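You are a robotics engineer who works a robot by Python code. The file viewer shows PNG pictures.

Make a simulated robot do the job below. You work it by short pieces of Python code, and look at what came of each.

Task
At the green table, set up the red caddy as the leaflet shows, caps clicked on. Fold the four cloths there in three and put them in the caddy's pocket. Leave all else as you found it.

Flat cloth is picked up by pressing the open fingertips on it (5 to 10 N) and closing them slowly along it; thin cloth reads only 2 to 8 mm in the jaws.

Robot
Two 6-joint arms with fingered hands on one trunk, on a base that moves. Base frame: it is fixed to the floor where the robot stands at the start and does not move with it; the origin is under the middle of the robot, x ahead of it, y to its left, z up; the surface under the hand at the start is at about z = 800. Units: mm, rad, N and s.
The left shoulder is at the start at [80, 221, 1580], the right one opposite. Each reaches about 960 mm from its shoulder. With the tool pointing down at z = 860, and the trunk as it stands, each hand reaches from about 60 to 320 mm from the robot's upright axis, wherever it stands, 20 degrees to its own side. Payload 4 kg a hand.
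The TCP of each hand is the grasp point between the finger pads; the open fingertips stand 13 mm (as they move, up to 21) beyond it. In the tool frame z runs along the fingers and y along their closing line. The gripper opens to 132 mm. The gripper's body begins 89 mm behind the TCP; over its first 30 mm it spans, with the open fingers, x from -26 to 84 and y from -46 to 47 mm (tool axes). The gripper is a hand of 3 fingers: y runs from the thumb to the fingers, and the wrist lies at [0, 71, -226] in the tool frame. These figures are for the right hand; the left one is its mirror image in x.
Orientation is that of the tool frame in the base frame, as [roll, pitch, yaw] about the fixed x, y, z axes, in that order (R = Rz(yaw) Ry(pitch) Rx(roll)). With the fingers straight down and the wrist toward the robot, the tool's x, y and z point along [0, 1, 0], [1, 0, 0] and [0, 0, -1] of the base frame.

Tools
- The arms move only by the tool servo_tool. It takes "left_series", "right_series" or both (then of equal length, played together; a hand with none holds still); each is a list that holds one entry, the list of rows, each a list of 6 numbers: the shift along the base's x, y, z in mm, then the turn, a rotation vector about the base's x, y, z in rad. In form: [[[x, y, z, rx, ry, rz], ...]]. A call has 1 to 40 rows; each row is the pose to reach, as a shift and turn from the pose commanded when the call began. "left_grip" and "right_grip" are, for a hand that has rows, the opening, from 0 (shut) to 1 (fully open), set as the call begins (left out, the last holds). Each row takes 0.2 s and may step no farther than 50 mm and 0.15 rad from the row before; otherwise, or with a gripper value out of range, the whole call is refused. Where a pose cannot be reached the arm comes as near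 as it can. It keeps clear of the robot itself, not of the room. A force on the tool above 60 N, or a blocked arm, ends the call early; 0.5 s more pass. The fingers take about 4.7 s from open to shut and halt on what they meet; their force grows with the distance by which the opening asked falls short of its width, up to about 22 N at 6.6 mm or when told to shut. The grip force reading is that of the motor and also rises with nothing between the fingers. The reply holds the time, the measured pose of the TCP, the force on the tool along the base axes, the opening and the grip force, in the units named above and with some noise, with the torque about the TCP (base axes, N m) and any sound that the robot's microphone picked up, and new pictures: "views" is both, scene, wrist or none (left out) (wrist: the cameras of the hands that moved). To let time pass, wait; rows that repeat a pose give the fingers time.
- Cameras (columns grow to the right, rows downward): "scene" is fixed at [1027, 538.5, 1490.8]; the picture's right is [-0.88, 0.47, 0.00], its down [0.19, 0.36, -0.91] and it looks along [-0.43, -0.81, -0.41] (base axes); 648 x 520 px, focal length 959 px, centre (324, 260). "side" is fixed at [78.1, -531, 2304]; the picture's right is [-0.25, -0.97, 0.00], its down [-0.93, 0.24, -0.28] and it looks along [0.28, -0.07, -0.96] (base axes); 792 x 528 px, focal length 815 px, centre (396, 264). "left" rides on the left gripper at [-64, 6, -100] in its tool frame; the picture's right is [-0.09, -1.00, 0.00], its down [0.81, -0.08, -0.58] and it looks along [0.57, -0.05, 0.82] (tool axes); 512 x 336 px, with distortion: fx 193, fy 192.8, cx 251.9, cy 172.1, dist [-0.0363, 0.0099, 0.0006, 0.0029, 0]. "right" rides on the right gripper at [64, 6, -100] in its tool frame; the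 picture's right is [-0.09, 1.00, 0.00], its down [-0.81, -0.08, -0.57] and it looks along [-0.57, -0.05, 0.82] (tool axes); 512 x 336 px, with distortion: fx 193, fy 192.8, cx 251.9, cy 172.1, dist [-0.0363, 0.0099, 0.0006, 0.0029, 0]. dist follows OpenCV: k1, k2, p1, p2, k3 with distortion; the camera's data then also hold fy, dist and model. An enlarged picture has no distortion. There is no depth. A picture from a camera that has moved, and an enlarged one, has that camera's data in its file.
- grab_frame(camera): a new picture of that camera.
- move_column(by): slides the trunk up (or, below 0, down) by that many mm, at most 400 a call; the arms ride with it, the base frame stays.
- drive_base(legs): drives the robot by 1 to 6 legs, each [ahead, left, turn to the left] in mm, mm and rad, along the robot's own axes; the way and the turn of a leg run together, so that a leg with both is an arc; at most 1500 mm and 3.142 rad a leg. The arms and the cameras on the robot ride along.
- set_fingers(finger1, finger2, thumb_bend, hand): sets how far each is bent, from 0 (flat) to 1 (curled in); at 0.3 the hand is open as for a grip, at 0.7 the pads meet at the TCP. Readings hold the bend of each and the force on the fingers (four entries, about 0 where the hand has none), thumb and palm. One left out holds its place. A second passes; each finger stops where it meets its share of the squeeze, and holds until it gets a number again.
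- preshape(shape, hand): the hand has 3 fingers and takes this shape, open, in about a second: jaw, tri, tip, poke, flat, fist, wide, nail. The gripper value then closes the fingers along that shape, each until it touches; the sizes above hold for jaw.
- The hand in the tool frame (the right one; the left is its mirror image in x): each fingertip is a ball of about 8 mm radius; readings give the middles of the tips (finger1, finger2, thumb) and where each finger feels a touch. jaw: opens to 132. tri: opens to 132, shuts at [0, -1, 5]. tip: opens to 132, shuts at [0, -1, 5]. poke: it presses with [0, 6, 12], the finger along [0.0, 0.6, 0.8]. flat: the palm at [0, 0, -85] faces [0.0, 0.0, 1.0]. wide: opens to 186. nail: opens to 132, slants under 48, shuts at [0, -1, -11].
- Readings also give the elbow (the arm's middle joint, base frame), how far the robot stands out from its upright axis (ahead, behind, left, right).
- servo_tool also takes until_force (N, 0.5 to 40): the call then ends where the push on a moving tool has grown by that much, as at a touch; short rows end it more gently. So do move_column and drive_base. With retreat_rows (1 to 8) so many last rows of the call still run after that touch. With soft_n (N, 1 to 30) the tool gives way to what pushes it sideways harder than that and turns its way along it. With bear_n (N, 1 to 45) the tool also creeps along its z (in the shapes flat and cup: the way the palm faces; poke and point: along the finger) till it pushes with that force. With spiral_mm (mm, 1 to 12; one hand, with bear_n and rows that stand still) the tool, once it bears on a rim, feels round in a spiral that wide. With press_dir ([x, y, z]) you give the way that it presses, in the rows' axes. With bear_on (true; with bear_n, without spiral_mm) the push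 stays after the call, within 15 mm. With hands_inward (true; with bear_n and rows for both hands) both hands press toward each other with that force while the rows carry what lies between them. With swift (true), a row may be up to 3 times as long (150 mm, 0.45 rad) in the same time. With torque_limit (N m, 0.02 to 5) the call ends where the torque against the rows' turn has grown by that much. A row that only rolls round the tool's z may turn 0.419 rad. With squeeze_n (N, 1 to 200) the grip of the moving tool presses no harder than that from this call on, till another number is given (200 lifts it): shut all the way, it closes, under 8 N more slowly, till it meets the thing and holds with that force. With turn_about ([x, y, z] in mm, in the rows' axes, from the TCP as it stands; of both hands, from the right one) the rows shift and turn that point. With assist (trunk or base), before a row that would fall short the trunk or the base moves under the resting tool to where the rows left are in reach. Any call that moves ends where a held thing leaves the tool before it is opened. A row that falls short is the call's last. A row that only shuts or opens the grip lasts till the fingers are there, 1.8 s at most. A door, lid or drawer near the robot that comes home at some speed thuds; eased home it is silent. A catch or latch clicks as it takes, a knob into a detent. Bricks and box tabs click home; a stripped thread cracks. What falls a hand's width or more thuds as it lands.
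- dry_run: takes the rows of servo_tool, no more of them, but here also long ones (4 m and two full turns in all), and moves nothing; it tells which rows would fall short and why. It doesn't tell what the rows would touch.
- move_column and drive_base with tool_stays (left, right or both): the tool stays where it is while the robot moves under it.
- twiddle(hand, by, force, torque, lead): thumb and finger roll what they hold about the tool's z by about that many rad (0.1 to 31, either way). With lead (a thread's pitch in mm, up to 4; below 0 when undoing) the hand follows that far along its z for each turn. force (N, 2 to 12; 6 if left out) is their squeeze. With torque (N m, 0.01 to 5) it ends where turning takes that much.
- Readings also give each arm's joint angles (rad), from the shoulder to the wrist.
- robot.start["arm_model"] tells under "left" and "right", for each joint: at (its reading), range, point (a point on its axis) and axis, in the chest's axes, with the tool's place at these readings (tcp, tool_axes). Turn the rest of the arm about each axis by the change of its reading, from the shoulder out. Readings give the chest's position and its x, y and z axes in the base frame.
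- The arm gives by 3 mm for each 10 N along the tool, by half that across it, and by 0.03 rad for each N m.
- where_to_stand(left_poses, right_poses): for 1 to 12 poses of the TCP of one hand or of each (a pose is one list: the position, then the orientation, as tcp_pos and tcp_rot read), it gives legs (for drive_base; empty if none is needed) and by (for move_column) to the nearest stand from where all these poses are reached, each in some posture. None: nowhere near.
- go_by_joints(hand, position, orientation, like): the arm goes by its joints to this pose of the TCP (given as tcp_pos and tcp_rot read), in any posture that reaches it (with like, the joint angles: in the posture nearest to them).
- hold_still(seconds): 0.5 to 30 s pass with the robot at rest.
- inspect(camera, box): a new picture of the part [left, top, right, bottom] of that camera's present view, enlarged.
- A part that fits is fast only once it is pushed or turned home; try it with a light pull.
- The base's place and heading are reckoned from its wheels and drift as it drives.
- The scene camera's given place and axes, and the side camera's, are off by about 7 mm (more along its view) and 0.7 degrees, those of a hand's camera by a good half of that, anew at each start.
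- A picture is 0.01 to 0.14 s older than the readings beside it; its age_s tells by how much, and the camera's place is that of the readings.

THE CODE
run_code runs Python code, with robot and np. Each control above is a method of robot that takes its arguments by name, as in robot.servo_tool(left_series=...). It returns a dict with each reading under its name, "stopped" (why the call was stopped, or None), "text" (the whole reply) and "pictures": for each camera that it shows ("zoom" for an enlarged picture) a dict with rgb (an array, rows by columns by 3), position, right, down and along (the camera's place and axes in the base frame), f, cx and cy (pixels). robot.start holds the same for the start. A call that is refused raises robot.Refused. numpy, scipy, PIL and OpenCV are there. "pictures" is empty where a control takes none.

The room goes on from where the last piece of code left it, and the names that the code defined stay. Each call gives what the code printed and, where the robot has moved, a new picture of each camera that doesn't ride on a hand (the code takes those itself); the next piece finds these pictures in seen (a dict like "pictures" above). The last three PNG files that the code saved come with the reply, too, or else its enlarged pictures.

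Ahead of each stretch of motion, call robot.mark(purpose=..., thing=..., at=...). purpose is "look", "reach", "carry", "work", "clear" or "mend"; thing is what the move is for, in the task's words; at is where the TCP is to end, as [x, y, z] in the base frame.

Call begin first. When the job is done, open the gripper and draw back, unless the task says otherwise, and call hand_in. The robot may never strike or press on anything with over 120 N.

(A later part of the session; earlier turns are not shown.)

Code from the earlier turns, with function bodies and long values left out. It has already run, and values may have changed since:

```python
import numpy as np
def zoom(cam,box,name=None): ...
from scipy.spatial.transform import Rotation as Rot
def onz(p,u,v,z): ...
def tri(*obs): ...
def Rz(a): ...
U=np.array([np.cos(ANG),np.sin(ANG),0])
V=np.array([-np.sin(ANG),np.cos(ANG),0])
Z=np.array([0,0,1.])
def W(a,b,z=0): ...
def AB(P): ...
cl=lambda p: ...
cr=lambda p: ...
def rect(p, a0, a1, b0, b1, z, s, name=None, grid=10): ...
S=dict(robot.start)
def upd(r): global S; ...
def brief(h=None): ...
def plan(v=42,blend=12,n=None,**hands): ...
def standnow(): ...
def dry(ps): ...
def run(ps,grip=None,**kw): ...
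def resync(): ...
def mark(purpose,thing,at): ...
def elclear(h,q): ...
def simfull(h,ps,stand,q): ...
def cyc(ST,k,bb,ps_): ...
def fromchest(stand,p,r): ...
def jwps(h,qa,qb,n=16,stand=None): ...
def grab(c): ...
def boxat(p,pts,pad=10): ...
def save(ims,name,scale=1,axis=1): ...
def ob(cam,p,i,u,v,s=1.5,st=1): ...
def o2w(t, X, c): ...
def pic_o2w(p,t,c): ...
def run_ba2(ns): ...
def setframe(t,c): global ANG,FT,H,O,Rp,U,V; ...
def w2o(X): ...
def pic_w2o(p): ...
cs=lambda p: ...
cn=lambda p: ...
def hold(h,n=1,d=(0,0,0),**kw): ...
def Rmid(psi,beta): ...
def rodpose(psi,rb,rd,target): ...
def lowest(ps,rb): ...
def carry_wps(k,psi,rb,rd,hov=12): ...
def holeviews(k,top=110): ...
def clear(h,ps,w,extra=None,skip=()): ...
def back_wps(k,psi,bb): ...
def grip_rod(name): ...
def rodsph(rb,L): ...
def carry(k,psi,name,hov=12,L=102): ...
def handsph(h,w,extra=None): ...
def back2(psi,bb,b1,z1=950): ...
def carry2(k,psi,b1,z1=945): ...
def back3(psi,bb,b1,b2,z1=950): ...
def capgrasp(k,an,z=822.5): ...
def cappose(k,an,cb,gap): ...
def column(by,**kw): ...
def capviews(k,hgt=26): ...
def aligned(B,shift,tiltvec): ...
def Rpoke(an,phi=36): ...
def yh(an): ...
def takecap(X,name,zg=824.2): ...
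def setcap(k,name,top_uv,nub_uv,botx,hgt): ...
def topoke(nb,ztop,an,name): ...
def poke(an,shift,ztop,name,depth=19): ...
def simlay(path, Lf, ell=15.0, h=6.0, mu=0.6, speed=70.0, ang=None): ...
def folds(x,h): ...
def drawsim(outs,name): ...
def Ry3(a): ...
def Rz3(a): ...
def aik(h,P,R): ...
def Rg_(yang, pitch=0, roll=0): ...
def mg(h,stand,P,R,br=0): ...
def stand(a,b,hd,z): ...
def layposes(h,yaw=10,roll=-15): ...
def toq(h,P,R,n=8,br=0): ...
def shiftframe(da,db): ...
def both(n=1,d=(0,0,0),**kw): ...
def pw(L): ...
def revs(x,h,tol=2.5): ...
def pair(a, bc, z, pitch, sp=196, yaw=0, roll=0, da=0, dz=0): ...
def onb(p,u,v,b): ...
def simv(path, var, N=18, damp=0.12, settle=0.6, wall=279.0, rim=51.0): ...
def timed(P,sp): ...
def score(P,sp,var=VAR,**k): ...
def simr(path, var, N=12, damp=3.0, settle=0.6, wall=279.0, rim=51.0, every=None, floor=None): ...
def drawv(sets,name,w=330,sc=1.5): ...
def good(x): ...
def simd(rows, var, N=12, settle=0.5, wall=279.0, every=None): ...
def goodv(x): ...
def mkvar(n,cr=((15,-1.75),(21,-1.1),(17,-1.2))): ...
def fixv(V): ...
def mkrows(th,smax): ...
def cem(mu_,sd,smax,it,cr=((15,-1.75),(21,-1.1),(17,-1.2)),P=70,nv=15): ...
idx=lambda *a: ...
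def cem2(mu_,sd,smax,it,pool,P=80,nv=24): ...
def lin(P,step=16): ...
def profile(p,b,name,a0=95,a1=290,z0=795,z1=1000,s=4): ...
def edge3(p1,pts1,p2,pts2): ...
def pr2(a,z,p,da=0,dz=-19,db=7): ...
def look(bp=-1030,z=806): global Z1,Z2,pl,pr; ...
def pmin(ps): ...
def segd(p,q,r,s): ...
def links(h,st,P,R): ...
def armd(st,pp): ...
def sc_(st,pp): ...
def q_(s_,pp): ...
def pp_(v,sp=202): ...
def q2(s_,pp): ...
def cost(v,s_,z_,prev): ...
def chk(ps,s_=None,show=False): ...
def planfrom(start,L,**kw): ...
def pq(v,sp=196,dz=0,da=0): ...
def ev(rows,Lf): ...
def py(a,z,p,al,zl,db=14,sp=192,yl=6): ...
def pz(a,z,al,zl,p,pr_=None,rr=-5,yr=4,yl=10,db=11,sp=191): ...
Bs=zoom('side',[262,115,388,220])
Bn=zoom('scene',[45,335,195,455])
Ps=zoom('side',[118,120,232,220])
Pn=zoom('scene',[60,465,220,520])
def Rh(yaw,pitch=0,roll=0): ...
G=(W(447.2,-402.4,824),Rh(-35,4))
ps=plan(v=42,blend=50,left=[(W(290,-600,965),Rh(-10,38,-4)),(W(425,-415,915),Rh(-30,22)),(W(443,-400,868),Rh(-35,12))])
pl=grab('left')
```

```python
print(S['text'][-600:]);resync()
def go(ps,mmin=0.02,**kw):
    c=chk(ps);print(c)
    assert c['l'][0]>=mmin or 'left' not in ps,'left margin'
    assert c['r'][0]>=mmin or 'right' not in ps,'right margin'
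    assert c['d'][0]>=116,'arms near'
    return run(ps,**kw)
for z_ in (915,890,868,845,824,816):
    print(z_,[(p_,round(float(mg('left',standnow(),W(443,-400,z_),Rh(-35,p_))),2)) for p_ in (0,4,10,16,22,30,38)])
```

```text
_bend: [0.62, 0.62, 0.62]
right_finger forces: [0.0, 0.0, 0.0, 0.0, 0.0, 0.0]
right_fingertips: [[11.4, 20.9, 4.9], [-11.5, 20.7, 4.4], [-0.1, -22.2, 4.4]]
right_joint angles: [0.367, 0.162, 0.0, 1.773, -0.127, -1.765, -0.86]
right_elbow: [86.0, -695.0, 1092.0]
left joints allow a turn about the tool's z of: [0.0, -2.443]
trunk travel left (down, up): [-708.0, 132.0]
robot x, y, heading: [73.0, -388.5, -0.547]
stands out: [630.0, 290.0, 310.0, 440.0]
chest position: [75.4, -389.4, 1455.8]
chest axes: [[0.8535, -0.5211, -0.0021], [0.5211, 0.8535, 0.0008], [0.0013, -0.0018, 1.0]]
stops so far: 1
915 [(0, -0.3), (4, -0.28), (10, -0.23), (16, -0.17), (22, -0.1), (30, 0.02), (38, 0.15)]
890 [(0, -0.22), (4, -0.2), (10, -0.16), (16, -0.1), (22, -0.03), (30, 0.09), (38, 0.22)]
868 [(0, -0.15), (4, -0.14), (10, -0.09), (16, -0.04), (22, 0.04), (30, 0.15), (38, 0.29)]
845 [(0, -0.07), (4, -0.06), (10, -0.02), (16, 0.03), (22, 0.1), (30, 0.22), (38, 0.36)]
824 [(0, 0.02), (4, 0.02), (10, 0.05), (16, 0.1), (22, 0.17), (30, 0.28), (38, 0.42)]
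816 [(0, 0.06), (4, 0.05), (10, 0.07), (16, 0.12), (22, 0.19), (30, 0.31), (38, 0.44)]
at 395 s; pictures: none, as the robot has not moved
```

```python
ps=plan(v=35,blend=25,left=[(W(375,-480,925),Rh(-22,37)),(W(420,-408,885),Rh(-33,30)),(W(439,-399,842),Rh(-35,19))])
mark('reach','blue cloth',G[0])
go(ps,mmin=-0.01);brief('left')
pl=grab('left');rect(cl(pl),400,540,-480,-340,810,5,'a.png',10);save([pl],'b.png',2)
```

```text
{'n': 9, 'l': (np.float64(0.01), 0), 'r': (np.float64(0.24), 0), 'd': (428, 0)}
t=397.8 stop=None
left: ab=[ 439.39 -399.74  842.2 ] F=[-0.6, 0.9, -1.5] M=[-0.2, -0.16, -0.01] w=28.4 gf=0.0 ff=[0.0, 0.0, 0.0, 0.1, 0.0, 0.0] tips=[[-11.3, 22.3, 6.6], [11.9, 22.0, 5.1], [0.3, -23.1, 4.1]] q=[0.091, 0.304, 0.0, 1.292, -0.112, -1.944, -0.318]
at 398 s; pictures: scene, side, a.png, b.png
```

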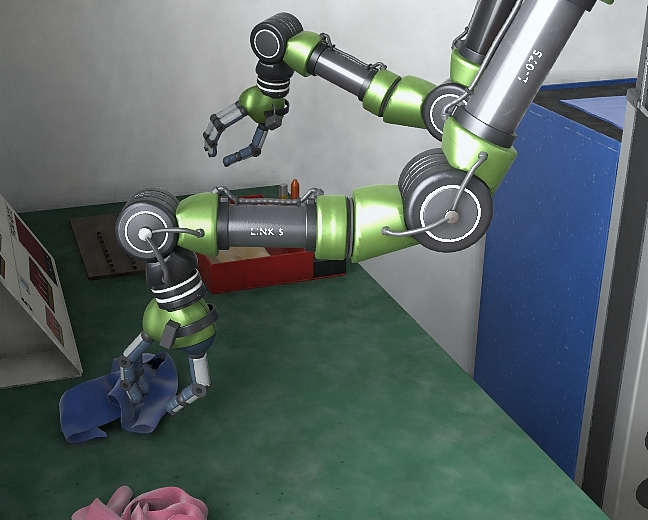

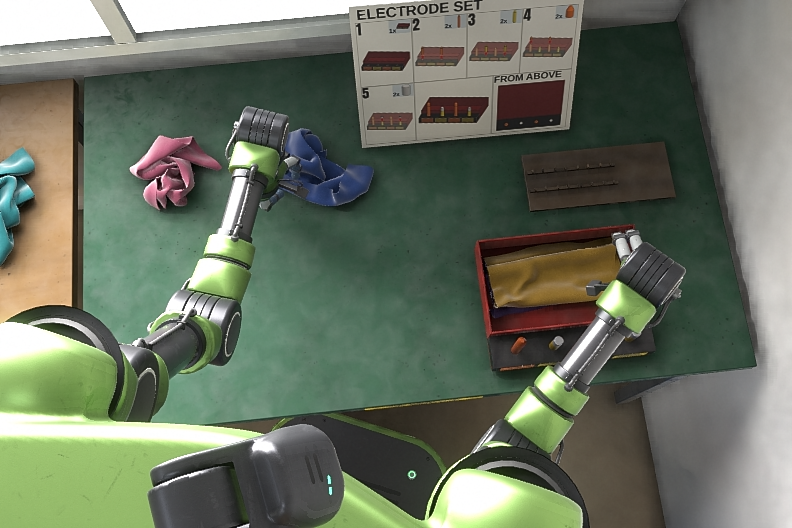

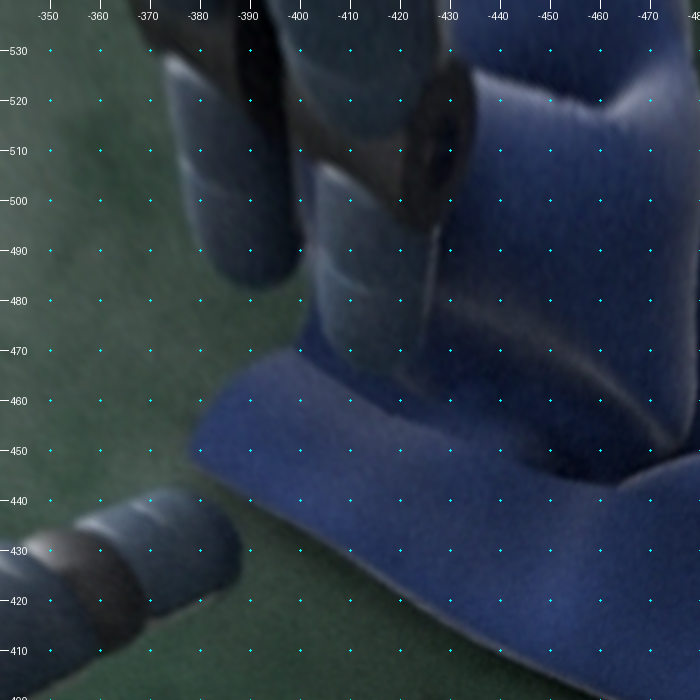

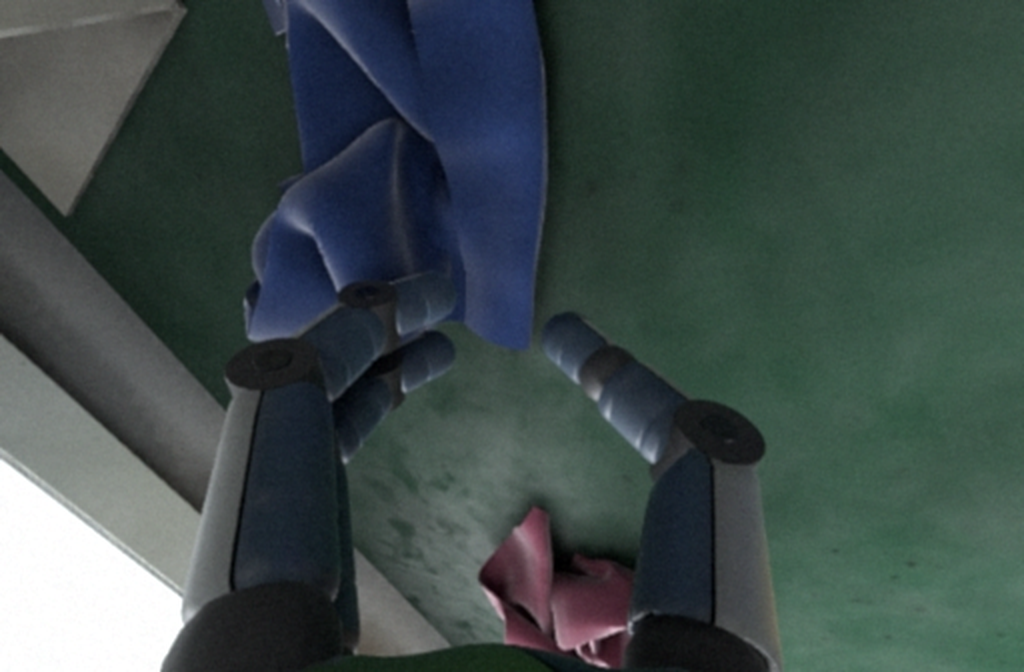

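```python
ps=plan(v=14,blend=5,left=[(W(445,-402,828),Rh(-35,9)),(W(446.5,-402.4,820),Rh(-35,4))])
go(ps);hold('left',3,bear_n=5);brief('left')
hold('left',8,grip={'left':0},bear_n=5,squeeze_n=12);brief('left');resync()
ps=plan(v=32,blend=30,left=[(W(440,-406,850),Rh(-34,18)),(W(420,-430,960),Rh(-28,48)),(W(385,-480,1110),Rh(-20,75)),(W(360,-530,1245),Rh(-15,92))]);print(chk(ps))
a3=zoom('left',[190,100,320,210]);save([a3],'b.png',1.3)
```

```text
{'n': 8, 'l': (np.float64(0.03), 4), 'r': (np.float64(0.24), 0), 'd': (495, 0)}
t=400.6 stop=None
left: ab=[ 446.88 -403.3   815.6 ] F=[0.0, 1.7, 2.2] M=[-0.05, 0.08, -0.02] w=28.7 gf=0.0 ff=[0.1, 0.0, 0.0, 0.0, 3.0, 0.1] tips=[[-11.3, 22.3, 6.6], [11.9, 22.0, 5.1], [0.3, -23.1, 4.1]] q=[0.056, 0.565, 0.0, 0.782, -0.166, -1.951, -0.274]
t=403.8 stop=None
left: ab=[ 448.39 -403.99  815.4 ] F=[0.2, 1.2, 5.4] M=[-0.12, -0.01, 0.01] w=0.0 gf=11.7 ff=[0.1, 0.1, 0.1, 0.1, 0.1, 0.1] tips=[[-12.3, 4.3, 5.9], [12.2, 4.7, 5.7], [-0.2, -7.7, 5.4]] q=[0.056, 0.571, 0.0, 0.775, -0.166, -1.944, -0.272]
{'n': 20, 'l': (np.float64(0.03), 2), 'r': (np.float64(0.24), 0), 'd': (413, 19)}
at 404 s; pictures: scene, side, b.png
```

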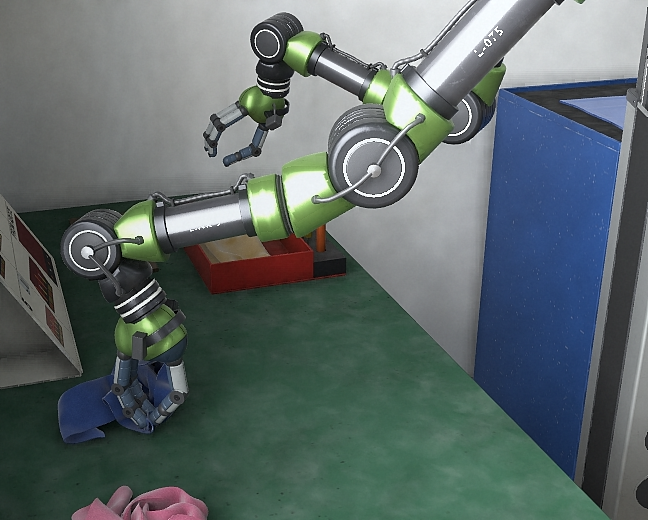

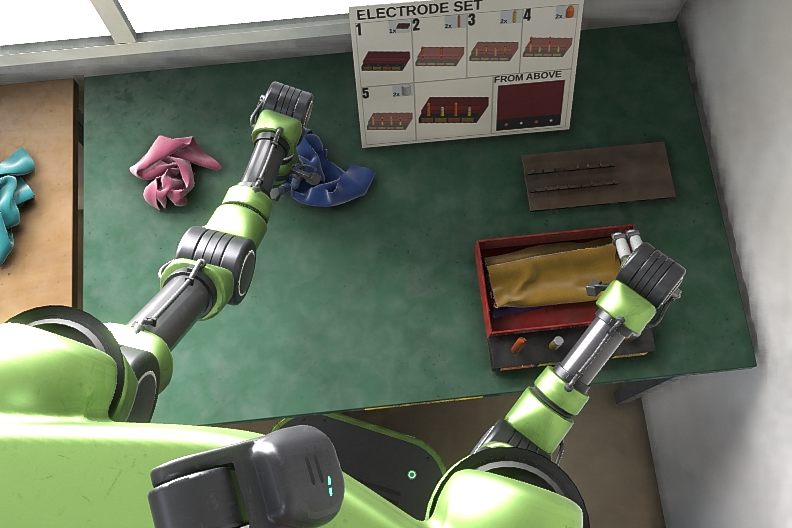

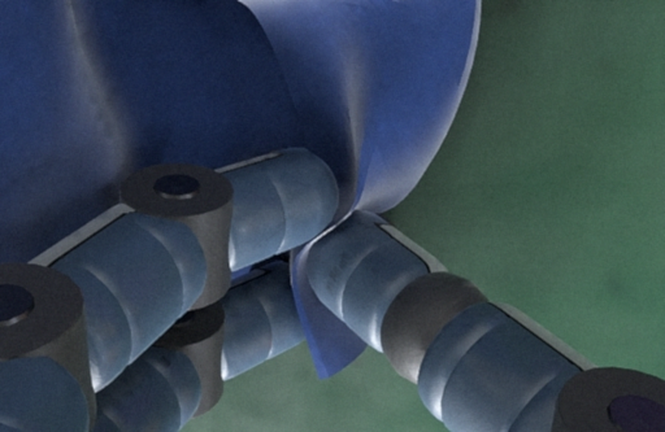

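```python
mark('carry','blue cloth',W(360,-530,1245))
go(ps);upd(robot.hold_still(seconds=1.5));brief('left')
Z1=zoom('scene',[20,40,400,380]);Z2=zoom('side',[250,110,470,290]);pl=grab('left');save([Z1],'a.png',1.8);save([Z2],'b.png',1.5);save([pl],'c.png',2)
```

```text
{'n': 20, 'l': (np.float64(0.03), 2), 'r': (np.float64(0.24), 0), 'd': (413, 19)}
t=410.7 stop=None
left: ab=[ 358.93 -529.39 1242.3 ] F=[-0.7, 1.5, -0.6] M=[-0.11, -0.12, -0.2] w=0.0 gf=12.3 ff=[0.1, 0.0, 0.1, 0.1, 0.0, 0.0] tips=[[-12.3, 4.3, 5.9], [12.2, 4.7, 5.7], [-0.5, -8.0, 4.2]] q=[-0.513, -0.035, 0.0, 2.436, -0.499, -1.606, 0.422]
at 412 s; pictures: scene, side, a.png, b.png, c.png
```

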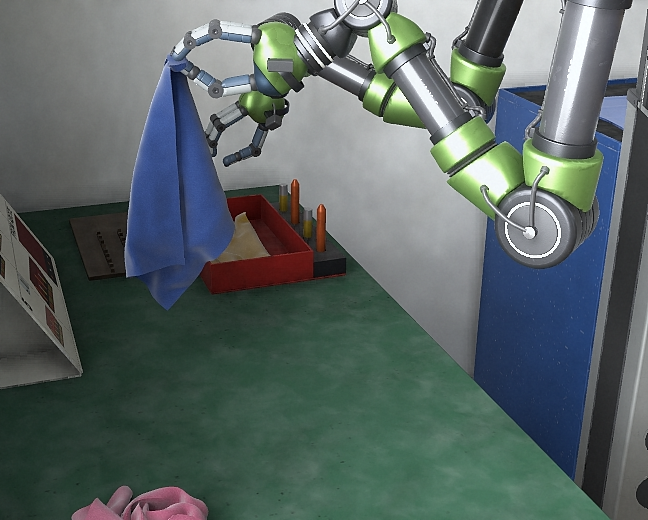

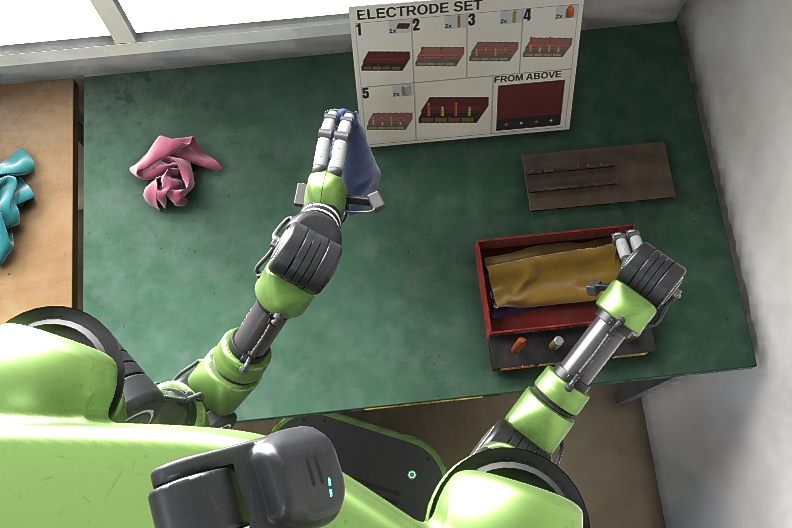

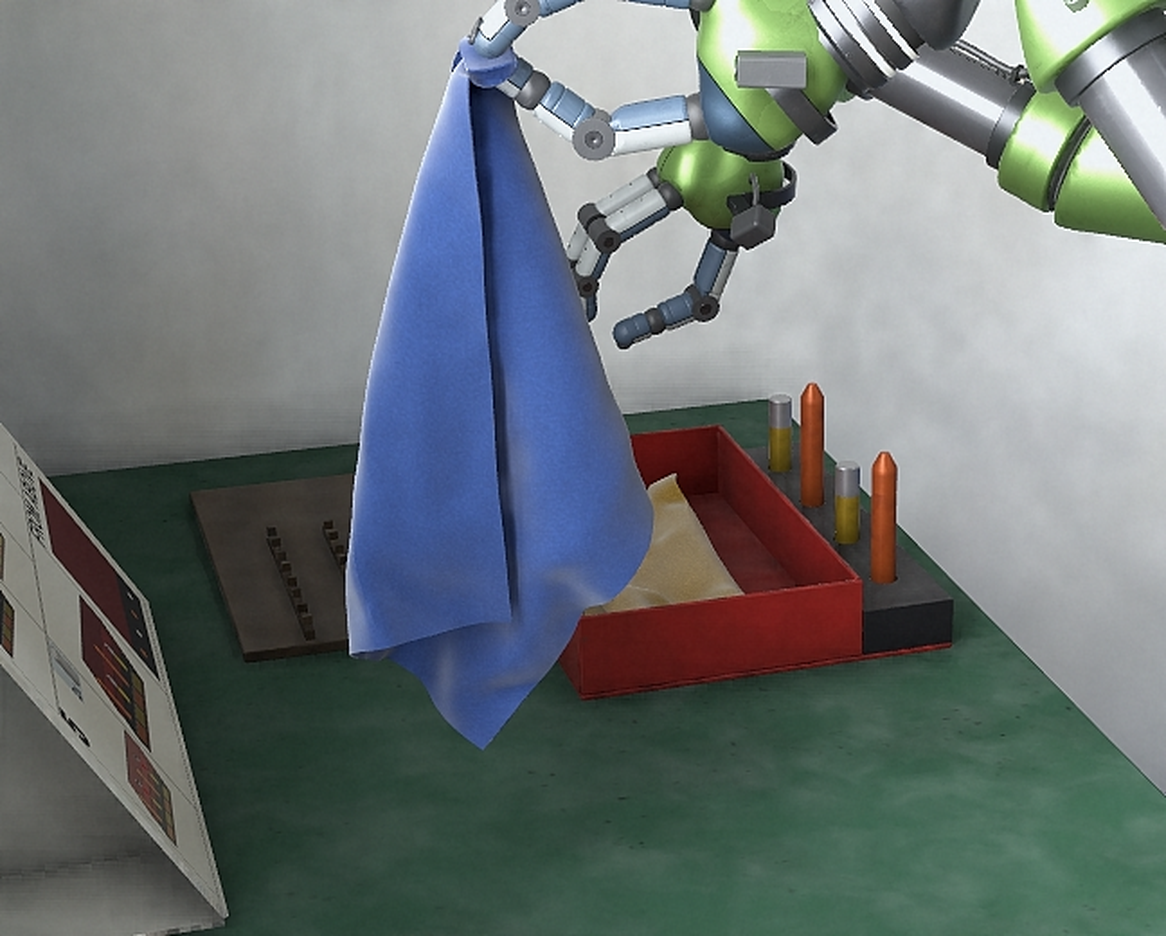

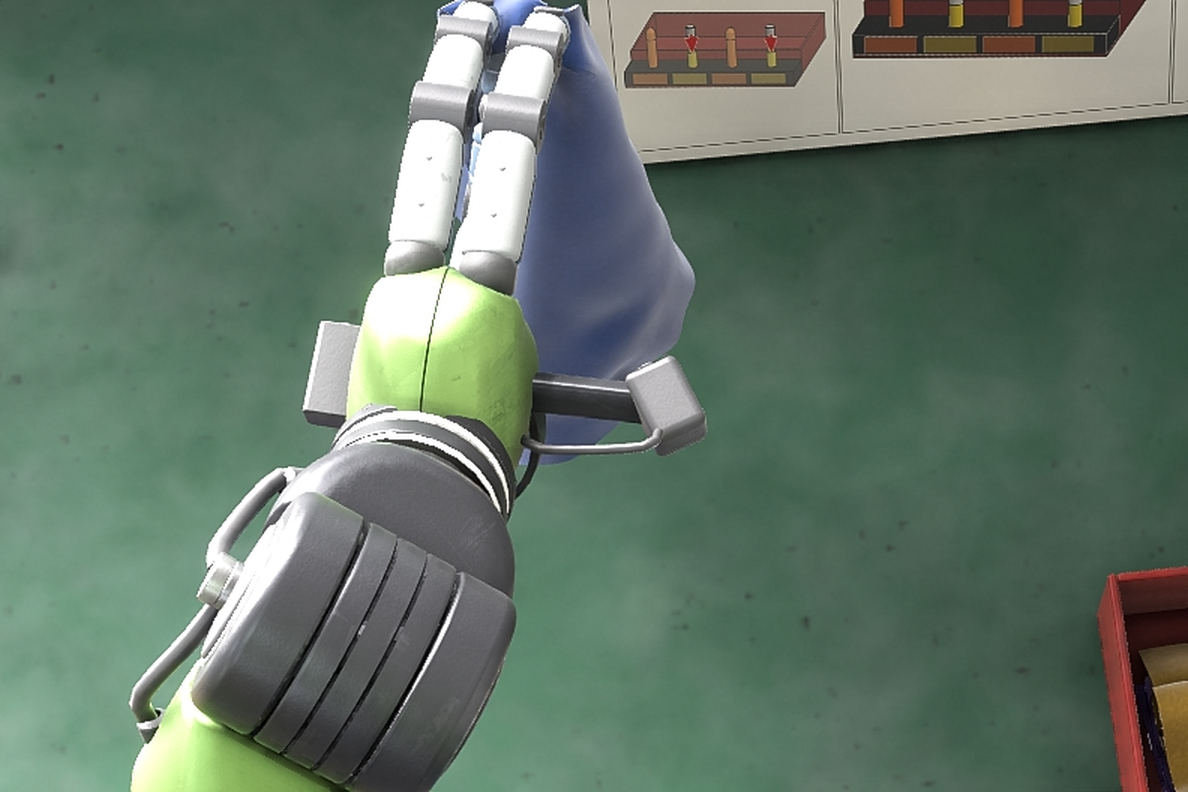

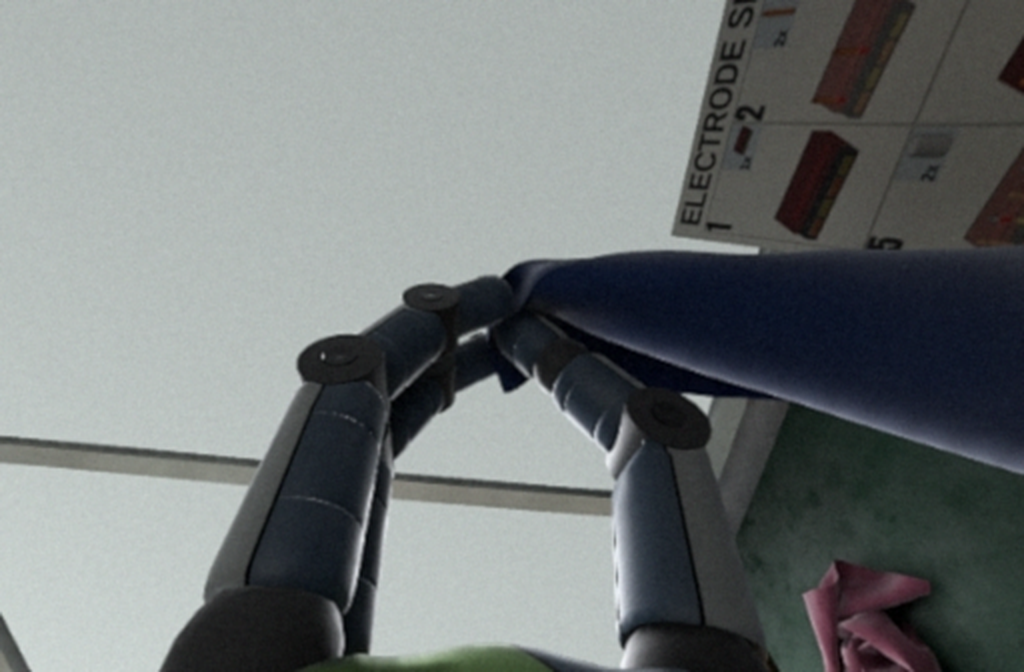

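```python
Z3=zoom('side',[335,105,395,220]);save([Z3],'b.png',2)
for b_ in (-480,-510,-540,-570): print(b_,onb(cn(Z1),511/1.8,622/1.8,b_),onb(cn(Z1),485/1.8,749/1.8,b_),onb(cn(Z1),653/1.8,520/1.8,b_),onb(cn(Z1),350/1.8,652/1.8,b_))
for z_ in (1030,1000,970,940): print(z_,AB(onz(cs(Z2),693/1.5,275/1.5,z_)),AB(onz(cs(Z2),683/1.5,335/1.5,z_)),AB(onz(cs(Z2),560/1.5,462/1.5,z_)))
```

```text
-480 [ 378.59 -480.    982.54] [ 394.24 -480.    917.78] [ 308.02 -480.   1025.72] [ 454.86 -480.    978.01]
-510 [ 372.47 -510.    969.03] [ 388.54 -510.    902.56] [ 300.03 -510.   1013.35] [ 450.76 -510.    964.38]
-540 [ 366.35 -540.    955.52] [ 382.83 -540.    887.33] [ 292.04 -540.   1000.98] [ 446.66 -540.    950.75]
-570 [ 360.23 -570.    942.  ] [ 377.13 -570.    872.1 ] [ 284.05 -570.    988.61] [ 442.56 -570.    937.11]
1030 [ 363.74 -587.45 1030.  ] [ 339.46 -581.19 1030.  ] [ 292.86 -529.74 1030.  ]
1000 [ 376.33 -588.2  1000.  ] [ 351.48 -581.8  1000.  ] [ 303.8  -529.14 1000.  ]
970 [ 388.92 -588.95  970.  ] [ 363.5  -582.41  970.  ] [ 314.73 -528.54  970.  ]
940 [ 401.51 -589.71  940.  ] [ 375.53 -583.01  940.  ] [ 325.66 -527.94  940.  ]
at 412 s; pictures: b.png
```

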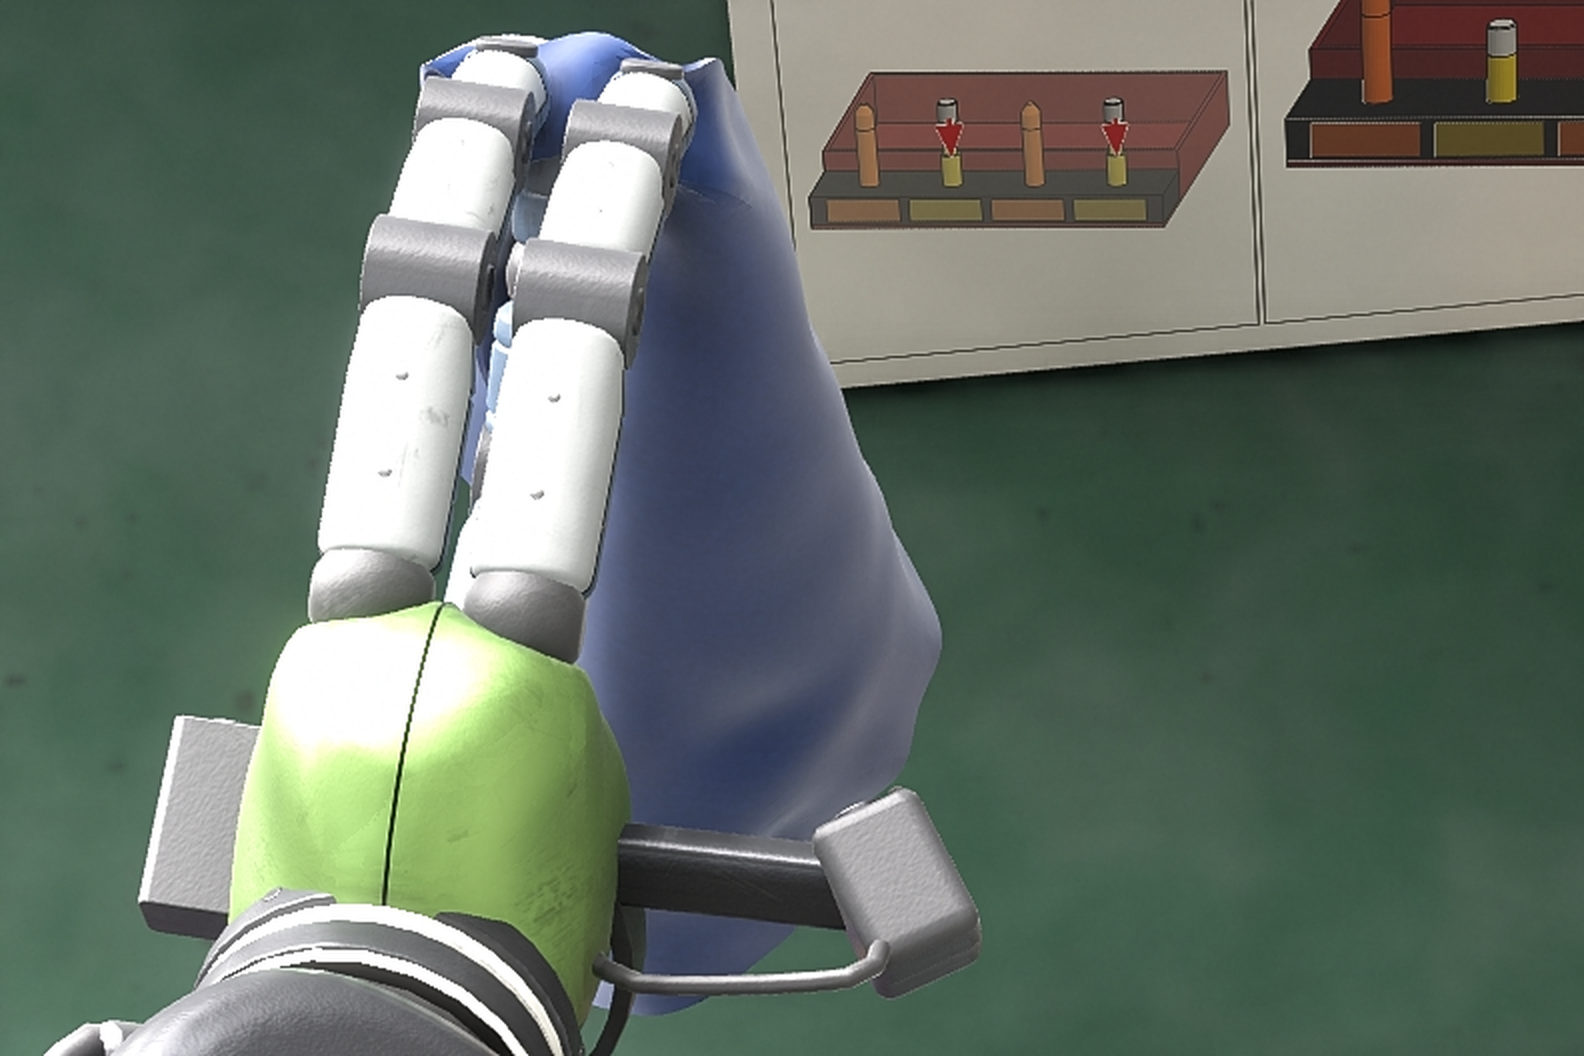

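```python
def Rzx(az,el,tw=0):
    # tool z at azimuth az (deg, left +), elevation el; tw=0: y up (fingers on top), tw=+90: rolled clockwise seen from behind (y right, x up)
    return Rz(np.radians(az))@Rg_(0,90+el,0)@Rot.from_rotvec([0,0,np.radians(tw)]).as_matrix()
print(np.round([Rzx(0,0,90)[:,i]@np.c_[U,V,Z] for i in range(3)],2))
sn=standnow()
def mg2(h,P,R,s_=None): return max(mg(h,s_ or standnow(),P,R,b) for b in (0,))
print('right, x up')
for P in (W(300,-620,1010),W(220,-620,1010),W(300,-720,1010)):
  print(AB(P))
  for el in (-50,-30,-10,10,30): print('  el',el,' '.join('%5.2f'%mg2('right',P,Rzx(az,el,90)) for az in (-30,0,20,40,55,70,85,100)))
print('left')
for P in (W(330,-540,1245),W(300,-640,1245)):
  print(AB(P))
  for tw in (0,45,90):
    for el in (-20,0,20): print('  tw',tw,'el',el,' '.join('%5.2f'%mg2('left',P,Rzx(az,el,tw)) for az in (30,0,-30,-60,-90,-110,-130,-150,-170)))
```

```text
[[ 0.  0.  1.]
 [ 0. -1.  0.]
 [ 1. -0.  0.]]
right, x up
[ 300. -620. 1010.]
  el -50  0.54  0.58  0.28 -0.00 -0.19 -0.35 -0.47 -0.52
  el -30  0.34  0.28  0.50  0.13 -0.10 -0.29 -0.42 -0.41
  el -10  0.43  0.32  0.44  0.20 -0.06 -0.26 -0.32 -1.00
  el 10 -0.00  0.29  0.55  0.17 -0.09 -1.00 -1.00 -1.00
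  el 30 -0.24  0.60  0.40  0.02 -1.00 -1.00 -1.00 -1.00
[ 220. -620. 1010.]
  el -50  0.34  0.30  0.23 -0.07 -0.27 -0.44 -0.59 -0.68
  el -30  0.41  0.39  0.24  0.05 -0.18 -0.38 -0.54 -0.65
  el -10  0.16  0.41  0.21  0.10 -0.14 -0.35 -0.52 -0.61
  el 10  0.20  0.38  0.21  0.08 -0.16 -0.37 -0.51 -1.00
  el 30 -0.22  0.31  0.34 -0.02 -0.25 -1.00 -1.00 -1.00
[ 300. -720. 1010.]
  el -50  0.54  0.42  0.12 -0.14 -0.31 -0.44 -0.51 -0.49
  el -30  0.29  0.45  0.29 -0.04 -0.24 -0.38 -0.42 -1.00
  el -10  0.36  0.28  0.37  0.01 -0.21 -0.33 -1.00 -1.00
  el 10  0.32  0.39  0.35 -0.02 -0.22 -1.00 -1.00 -1.00
  el 30  0.14  0.57  0.18 -1.00 -1.00 -1.00 -1.00 -1.00
left
[ 330. -540. 1245.]
  tw 0 el -20 -0.35 -0.25 -0.18 -0.20 -0.28 -0.35 -0.42 -0.48 -0.51
  tw 0 el 0 -0.09  0.17  0.02  0.08  0.06 -0.11 -0.27 -0.41 -0.52
  tw 0 el 20  0.14  0.35  0.15  0.20  0.38  0.11 -0.13 -0.35 -0.52
  tw 45 el -20 -0.55 -0.28 -0.02  0.02  0.17  0.11  0.03 -0.08 -0.19
  tw 45 el 0 -0.34  0.02  0.10  0.04  0.26  0.37  0.19  0.01 -0.17
  tw 45 el 20 -0.18  0.27  0.25  0.19  0.39  0.61  0.34  0.09 -0.15
  tw 90 el -20 -0.36  0.02  0.13  0.01  0.17  0.39  0.38  0.21  0.02
  tw 90 el 0 -0.27  0.16  0.22  0.11  0.28  0.51  0.38  0.27  0.07
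  tw 90 el 20 -0.23  0.23  0.41  0.32  0.27  0.35  0.34  0.32  0.13
[ 300. -640. 1245.]
  tw 0 el -20 -0.31 -0.21 -0.14 -0.13 -0.19 -0.24 -0.31 -0.36 -0.38
  tw 0 el 0 -0.12  0.13  0.21  0.16  0.21  0.04 -0.12 -0.26 -0.36
  tw 0 el 20  0.06  0.46  0.31  0.27  0.50  0.31  0.05 -0.18 -0.34
  tw 45 el -20 -0.58 -0.32 -0.06  0.16  0.24  0.21  0.14  0.05 -0.05
  tw 45 el 0 -0.42 -0.07  0.32  0.16  0.28  0.50  0.35  0.16 -0.01
  tw 45 el 20 -0.30  0.14  0.45  0.29  0.42  0.62  0.53  0.27  0.01
  tw 90 el -20 -0.50 -0.09  0.32  0.15  0.22  0.40  0.45  0.24  0.04
  tw 90 el 0 -0.43  0.03  0.44  0.24  0.31  0.51  0.41  0.26  0.11
  tw 90 el 20 -0.41  0.08  0.60  0.38  0.37  0.34  0.30  0.27  0.19
at 412 s; pictures: none, as the robot has not moved
```

```python
resync()
Lw=[(W(345,-535,1262),Rzx(-55,12,45)),(W(335,-525,1275),Rzx(-95,10,80)),(W(330,-520,1280),Rzx(-130,8,90))]
Rw=[(W(215,-900,1020),Rzx(8,-32,25)),(W(205,-770,1050),Rzx(16,-22,62)),(W(190,-660,1050),Rzx(22,-15,90))]
ps=plan(v=30,blend=20,left=Lw,right=Rw);print(chk(ps,show=True),clear('right',ps['right'],40));print(dry(ps))
```

```text
[[  0.13   0.12   0.11   0.11   0.1    0.1    0.1    0.1    0.1    0.1    0.1    0.12   0.15   0.17   0.2    0.23   0.26   0.3    0.34   0.39   0.46
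    0.53   0.58   0.53   0.49   0.47]
 [  0.23   0.19   0.16   0.12   0.09   0.07   0.05   0.04   0.03   0.01  -0.    -0.01  -0.02  -0.02  -0.02  -0.01   0.01   0.03   0.05   0.08   0.1
    0.14   0.15   0.13   0.13   0.13]
 [414.6  418.88 423.76 429.41 435.64 442.3  448.77 454.57 460.08 463.69 466.5  467.01 465.81 462.74 458.09 451.95 447.85 446.16 447.25 451.56 458.09
  466.09 475.89 485.   491.22 493.68]]
{'n': 26, 'l': (np.float64(0.1), 7), 'r': (np.float64(-0.02), 13), 'd': (415, 0)} {}
every row is in reach
left fingertips at the last pose, as now bent (base frame): [[570.0, -568.0, 1269.0], [572.0, -565.0, 1293.0], [581.0, -574.0, 1281.0]]
right fingertips at the last pose, as now bent (base frame): [[433.0, -703.0, 1060.0], [427.0, -705.0, 1037.0], [419.0, -662.0, 1049.0]]
at 412 s; pictures: scene, side
```

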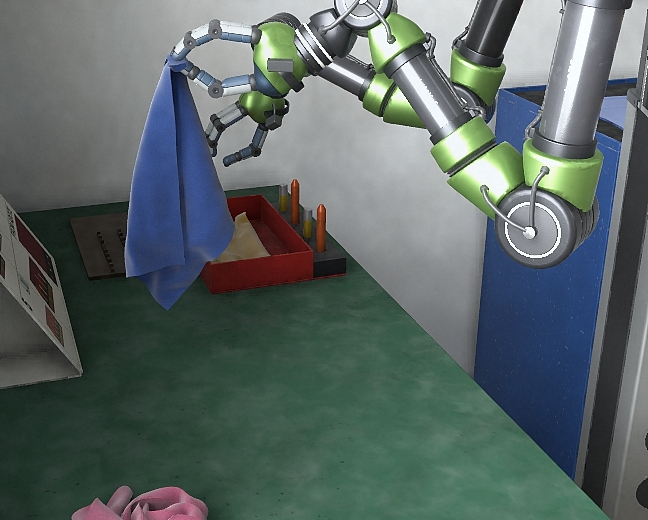

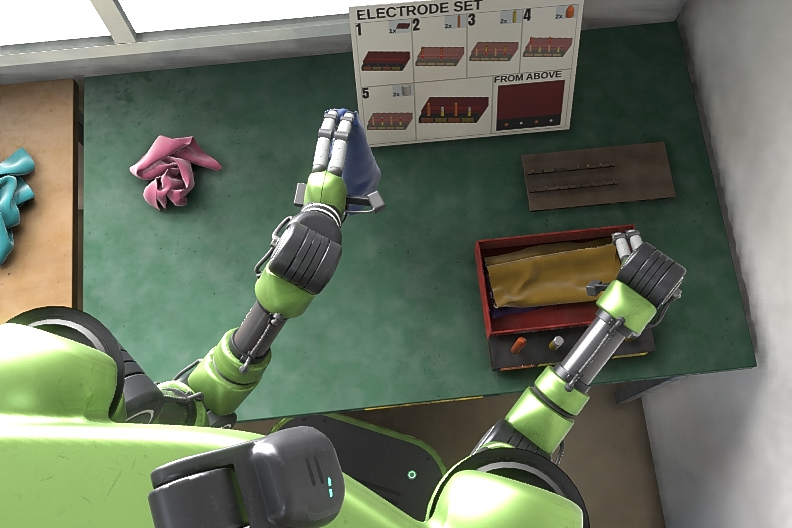

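```python
Rw=[(W(220,-900,1020),Rzx(-3,-27,25)),(W(215,-770,1050),Rzx(3,-17,62)),(W(190,-660,1050),Rzx(22,-15,90))]
ps=plan(v=30,blend=20,left=Lw,right=Rw)
mark('reach','blue cloth',W(300,-560,1040))
go(ps,grip={'right':0.3});upd(robot.hold_still(seconds=1.5));brief()
Z1=zoom('scene',[40,10,420,350]);Z2=zoom('side',[250,110,470,290]);pr=grab('right');save([Z1],'a.png',1.8);save([Z2],'b.png',1.5);save([pr],'c.png',2.5)
```

```text
{'n': 26, 'l': (np.float64(0.1), 7), 'r': (np.float64(0.12), 22), 'd': (414, 0)}
t=420.5 stop=None
left: ab=[ 329.84 -519.78 1280.  ] F=[0.3, -0.4, -0.1] M=[0.03, 0.01, -0.21] w=0.0 gf=12.2 ff=[0.1, 0.0, 0.0, 0.0, 0.0, 0.0] tips=[[-12.6, 3.4, 4.8], [12.2, 4.7, 5.7], [-0.5, -8.0, 4.2]] q=[0.274, 0.291, 0.0, 1.817, 1.597, -1.403, -2.531]
right: ab=[ 190.3  -660.06 1049.7 ] F=[-0.4, -1.6, -0.5] M=[0.06, -0.15, 0.26] w=39.4 gf=0.0 ff=[0.0, 0.0, 0.0, 0.0, 0.0, 0.0] tips=[[12.2, 28.1, 4.8], [-11.6, 27.9, 5.2], [0.4, -29.7, 3.6]] q=[0.211, -0.293, 0.0, 2.042, 1.395, -1.742, 0.318]
at 421 s; pictures: scene, side, a.png, b.png, c.png
```

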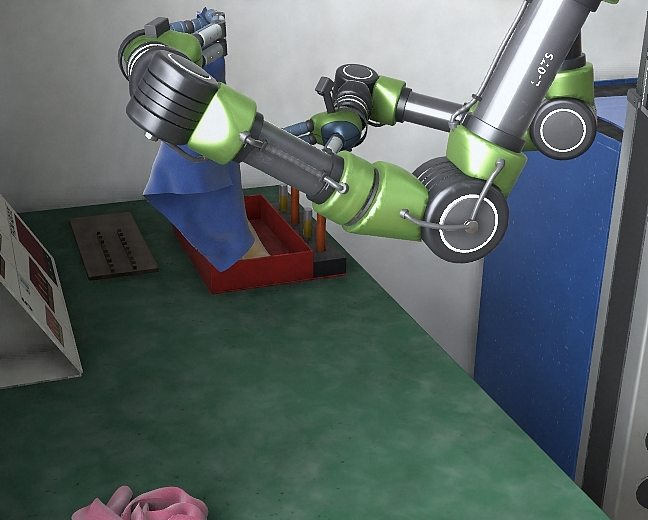

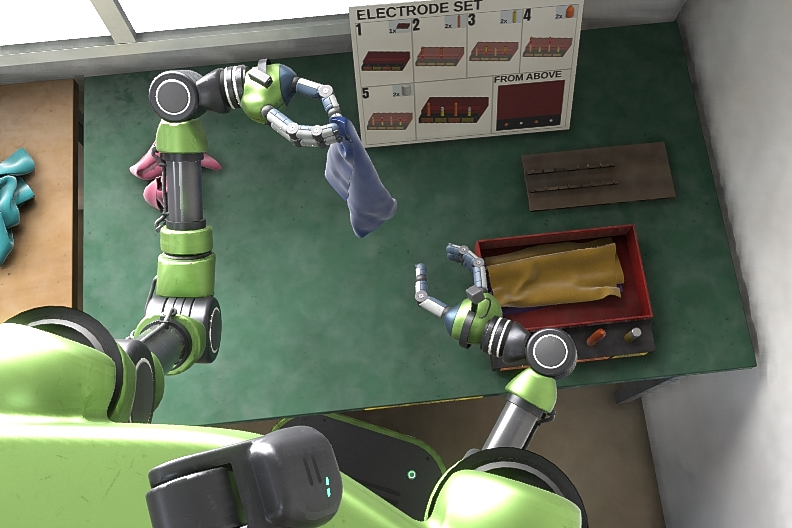

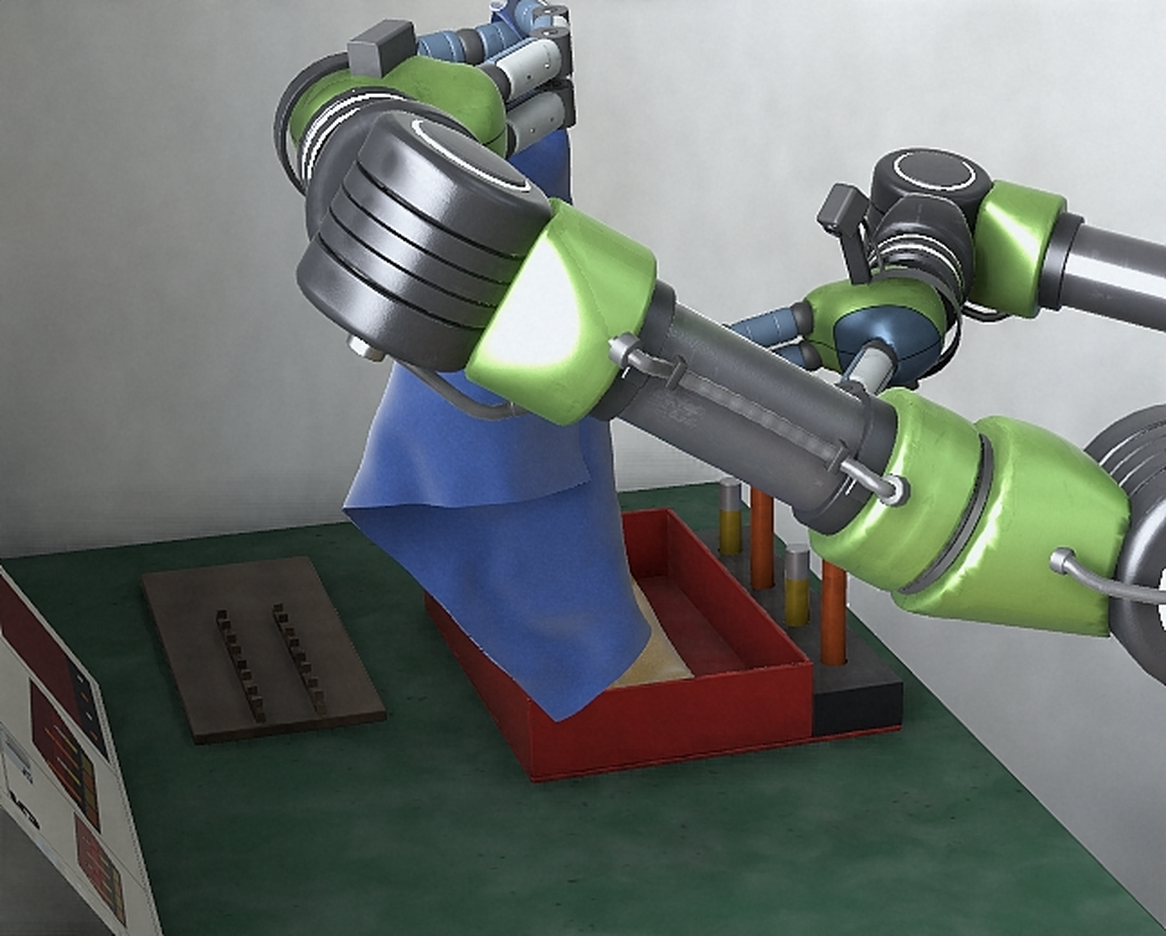

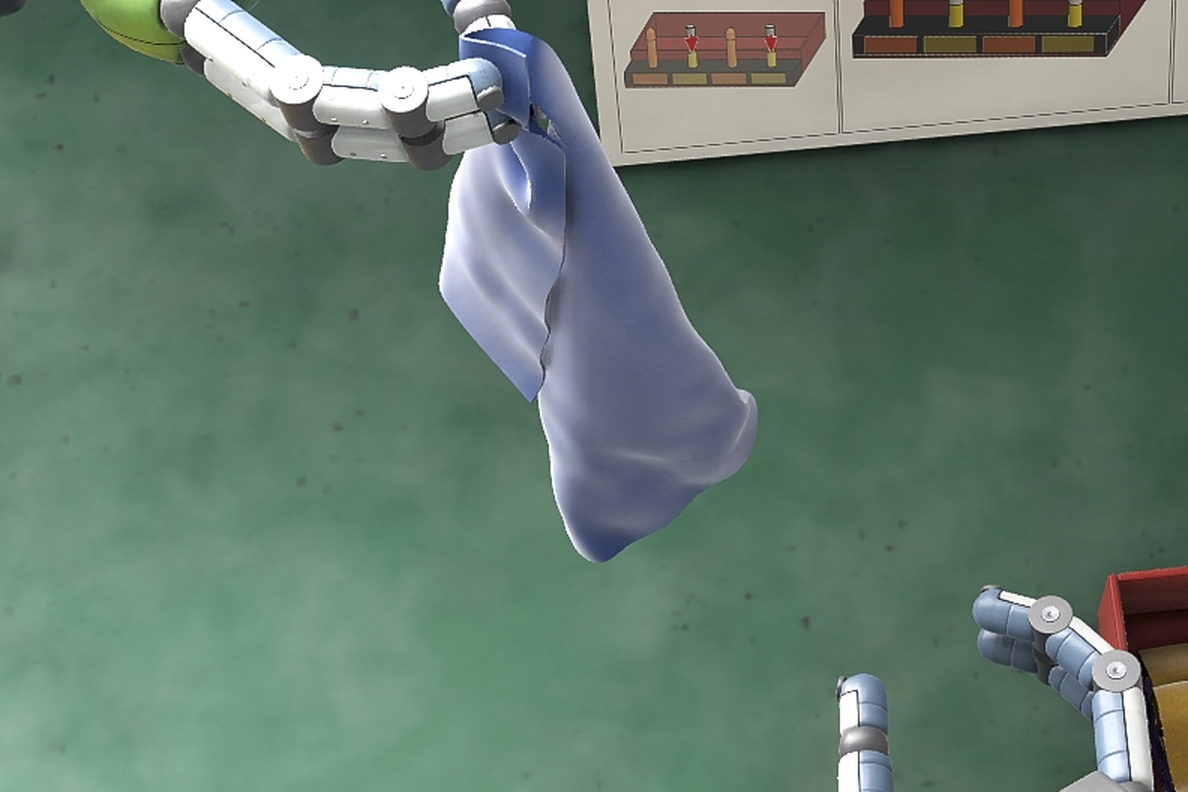

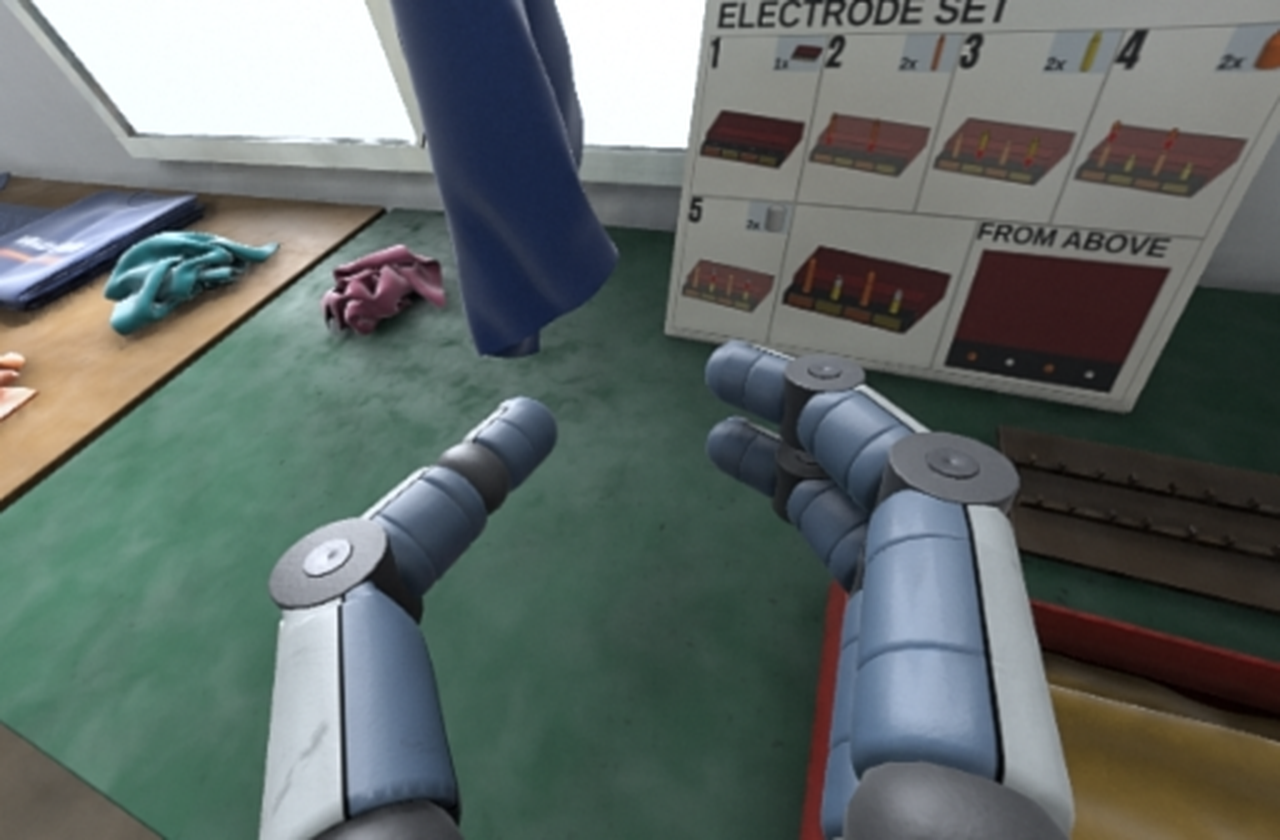

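```python
Z4=zoom('right',[150,60,270,170]);Z5=zoom('scene',[130,170,270,285]);save([Z4,Z5],'a.png',1.4)
for nm,(u,v),(u2,v2) in (('C2',(530,402),(590,483)),('fold',(442,290),(345,510)),('flute',(600,561),(651,632))):
    X,e=tri((cs(Z2),u/1.5,v/1.5),(cn(Z1),u2/1.8,v2/1.8));print(nm,AB(X),e)
for uv in ((483,354),(538,352),(515,357)):
    X,e=tri((cr(pr),uv[0]/2.5,uv[1]/2.5),(cn(Z1),557/1.8,720/1.8));print('C4',AB(X),e)
X,e=tri((cr(pr),618/2.5,255/2.5),(cs(Z2),756/1.5,410/1.5));print('rfl',AB(X),e)
```

```text
C2 [ 302.12 -521.6  1071.5 ] [0.1, 0.1]
fold [ 390.83 -501.4  1061.8 ] [35.2, 35.2]
flute [ 267.59 -540.57  981.8 ] [0.4, 0.4]
C4 [ 313.89 -508.77  947.4 ] [12.4, 12.4]
C4 [ 317.49 -538.36  940.4 ] [0.7, 0.7]
C4 [ 314.82 -526.92  942.1 ] [6.7, 6.7]
rfl [ 309.23 -606.56 1022.5 ] [0.5, 0.5]
at 421 s; pictures: a.png
```

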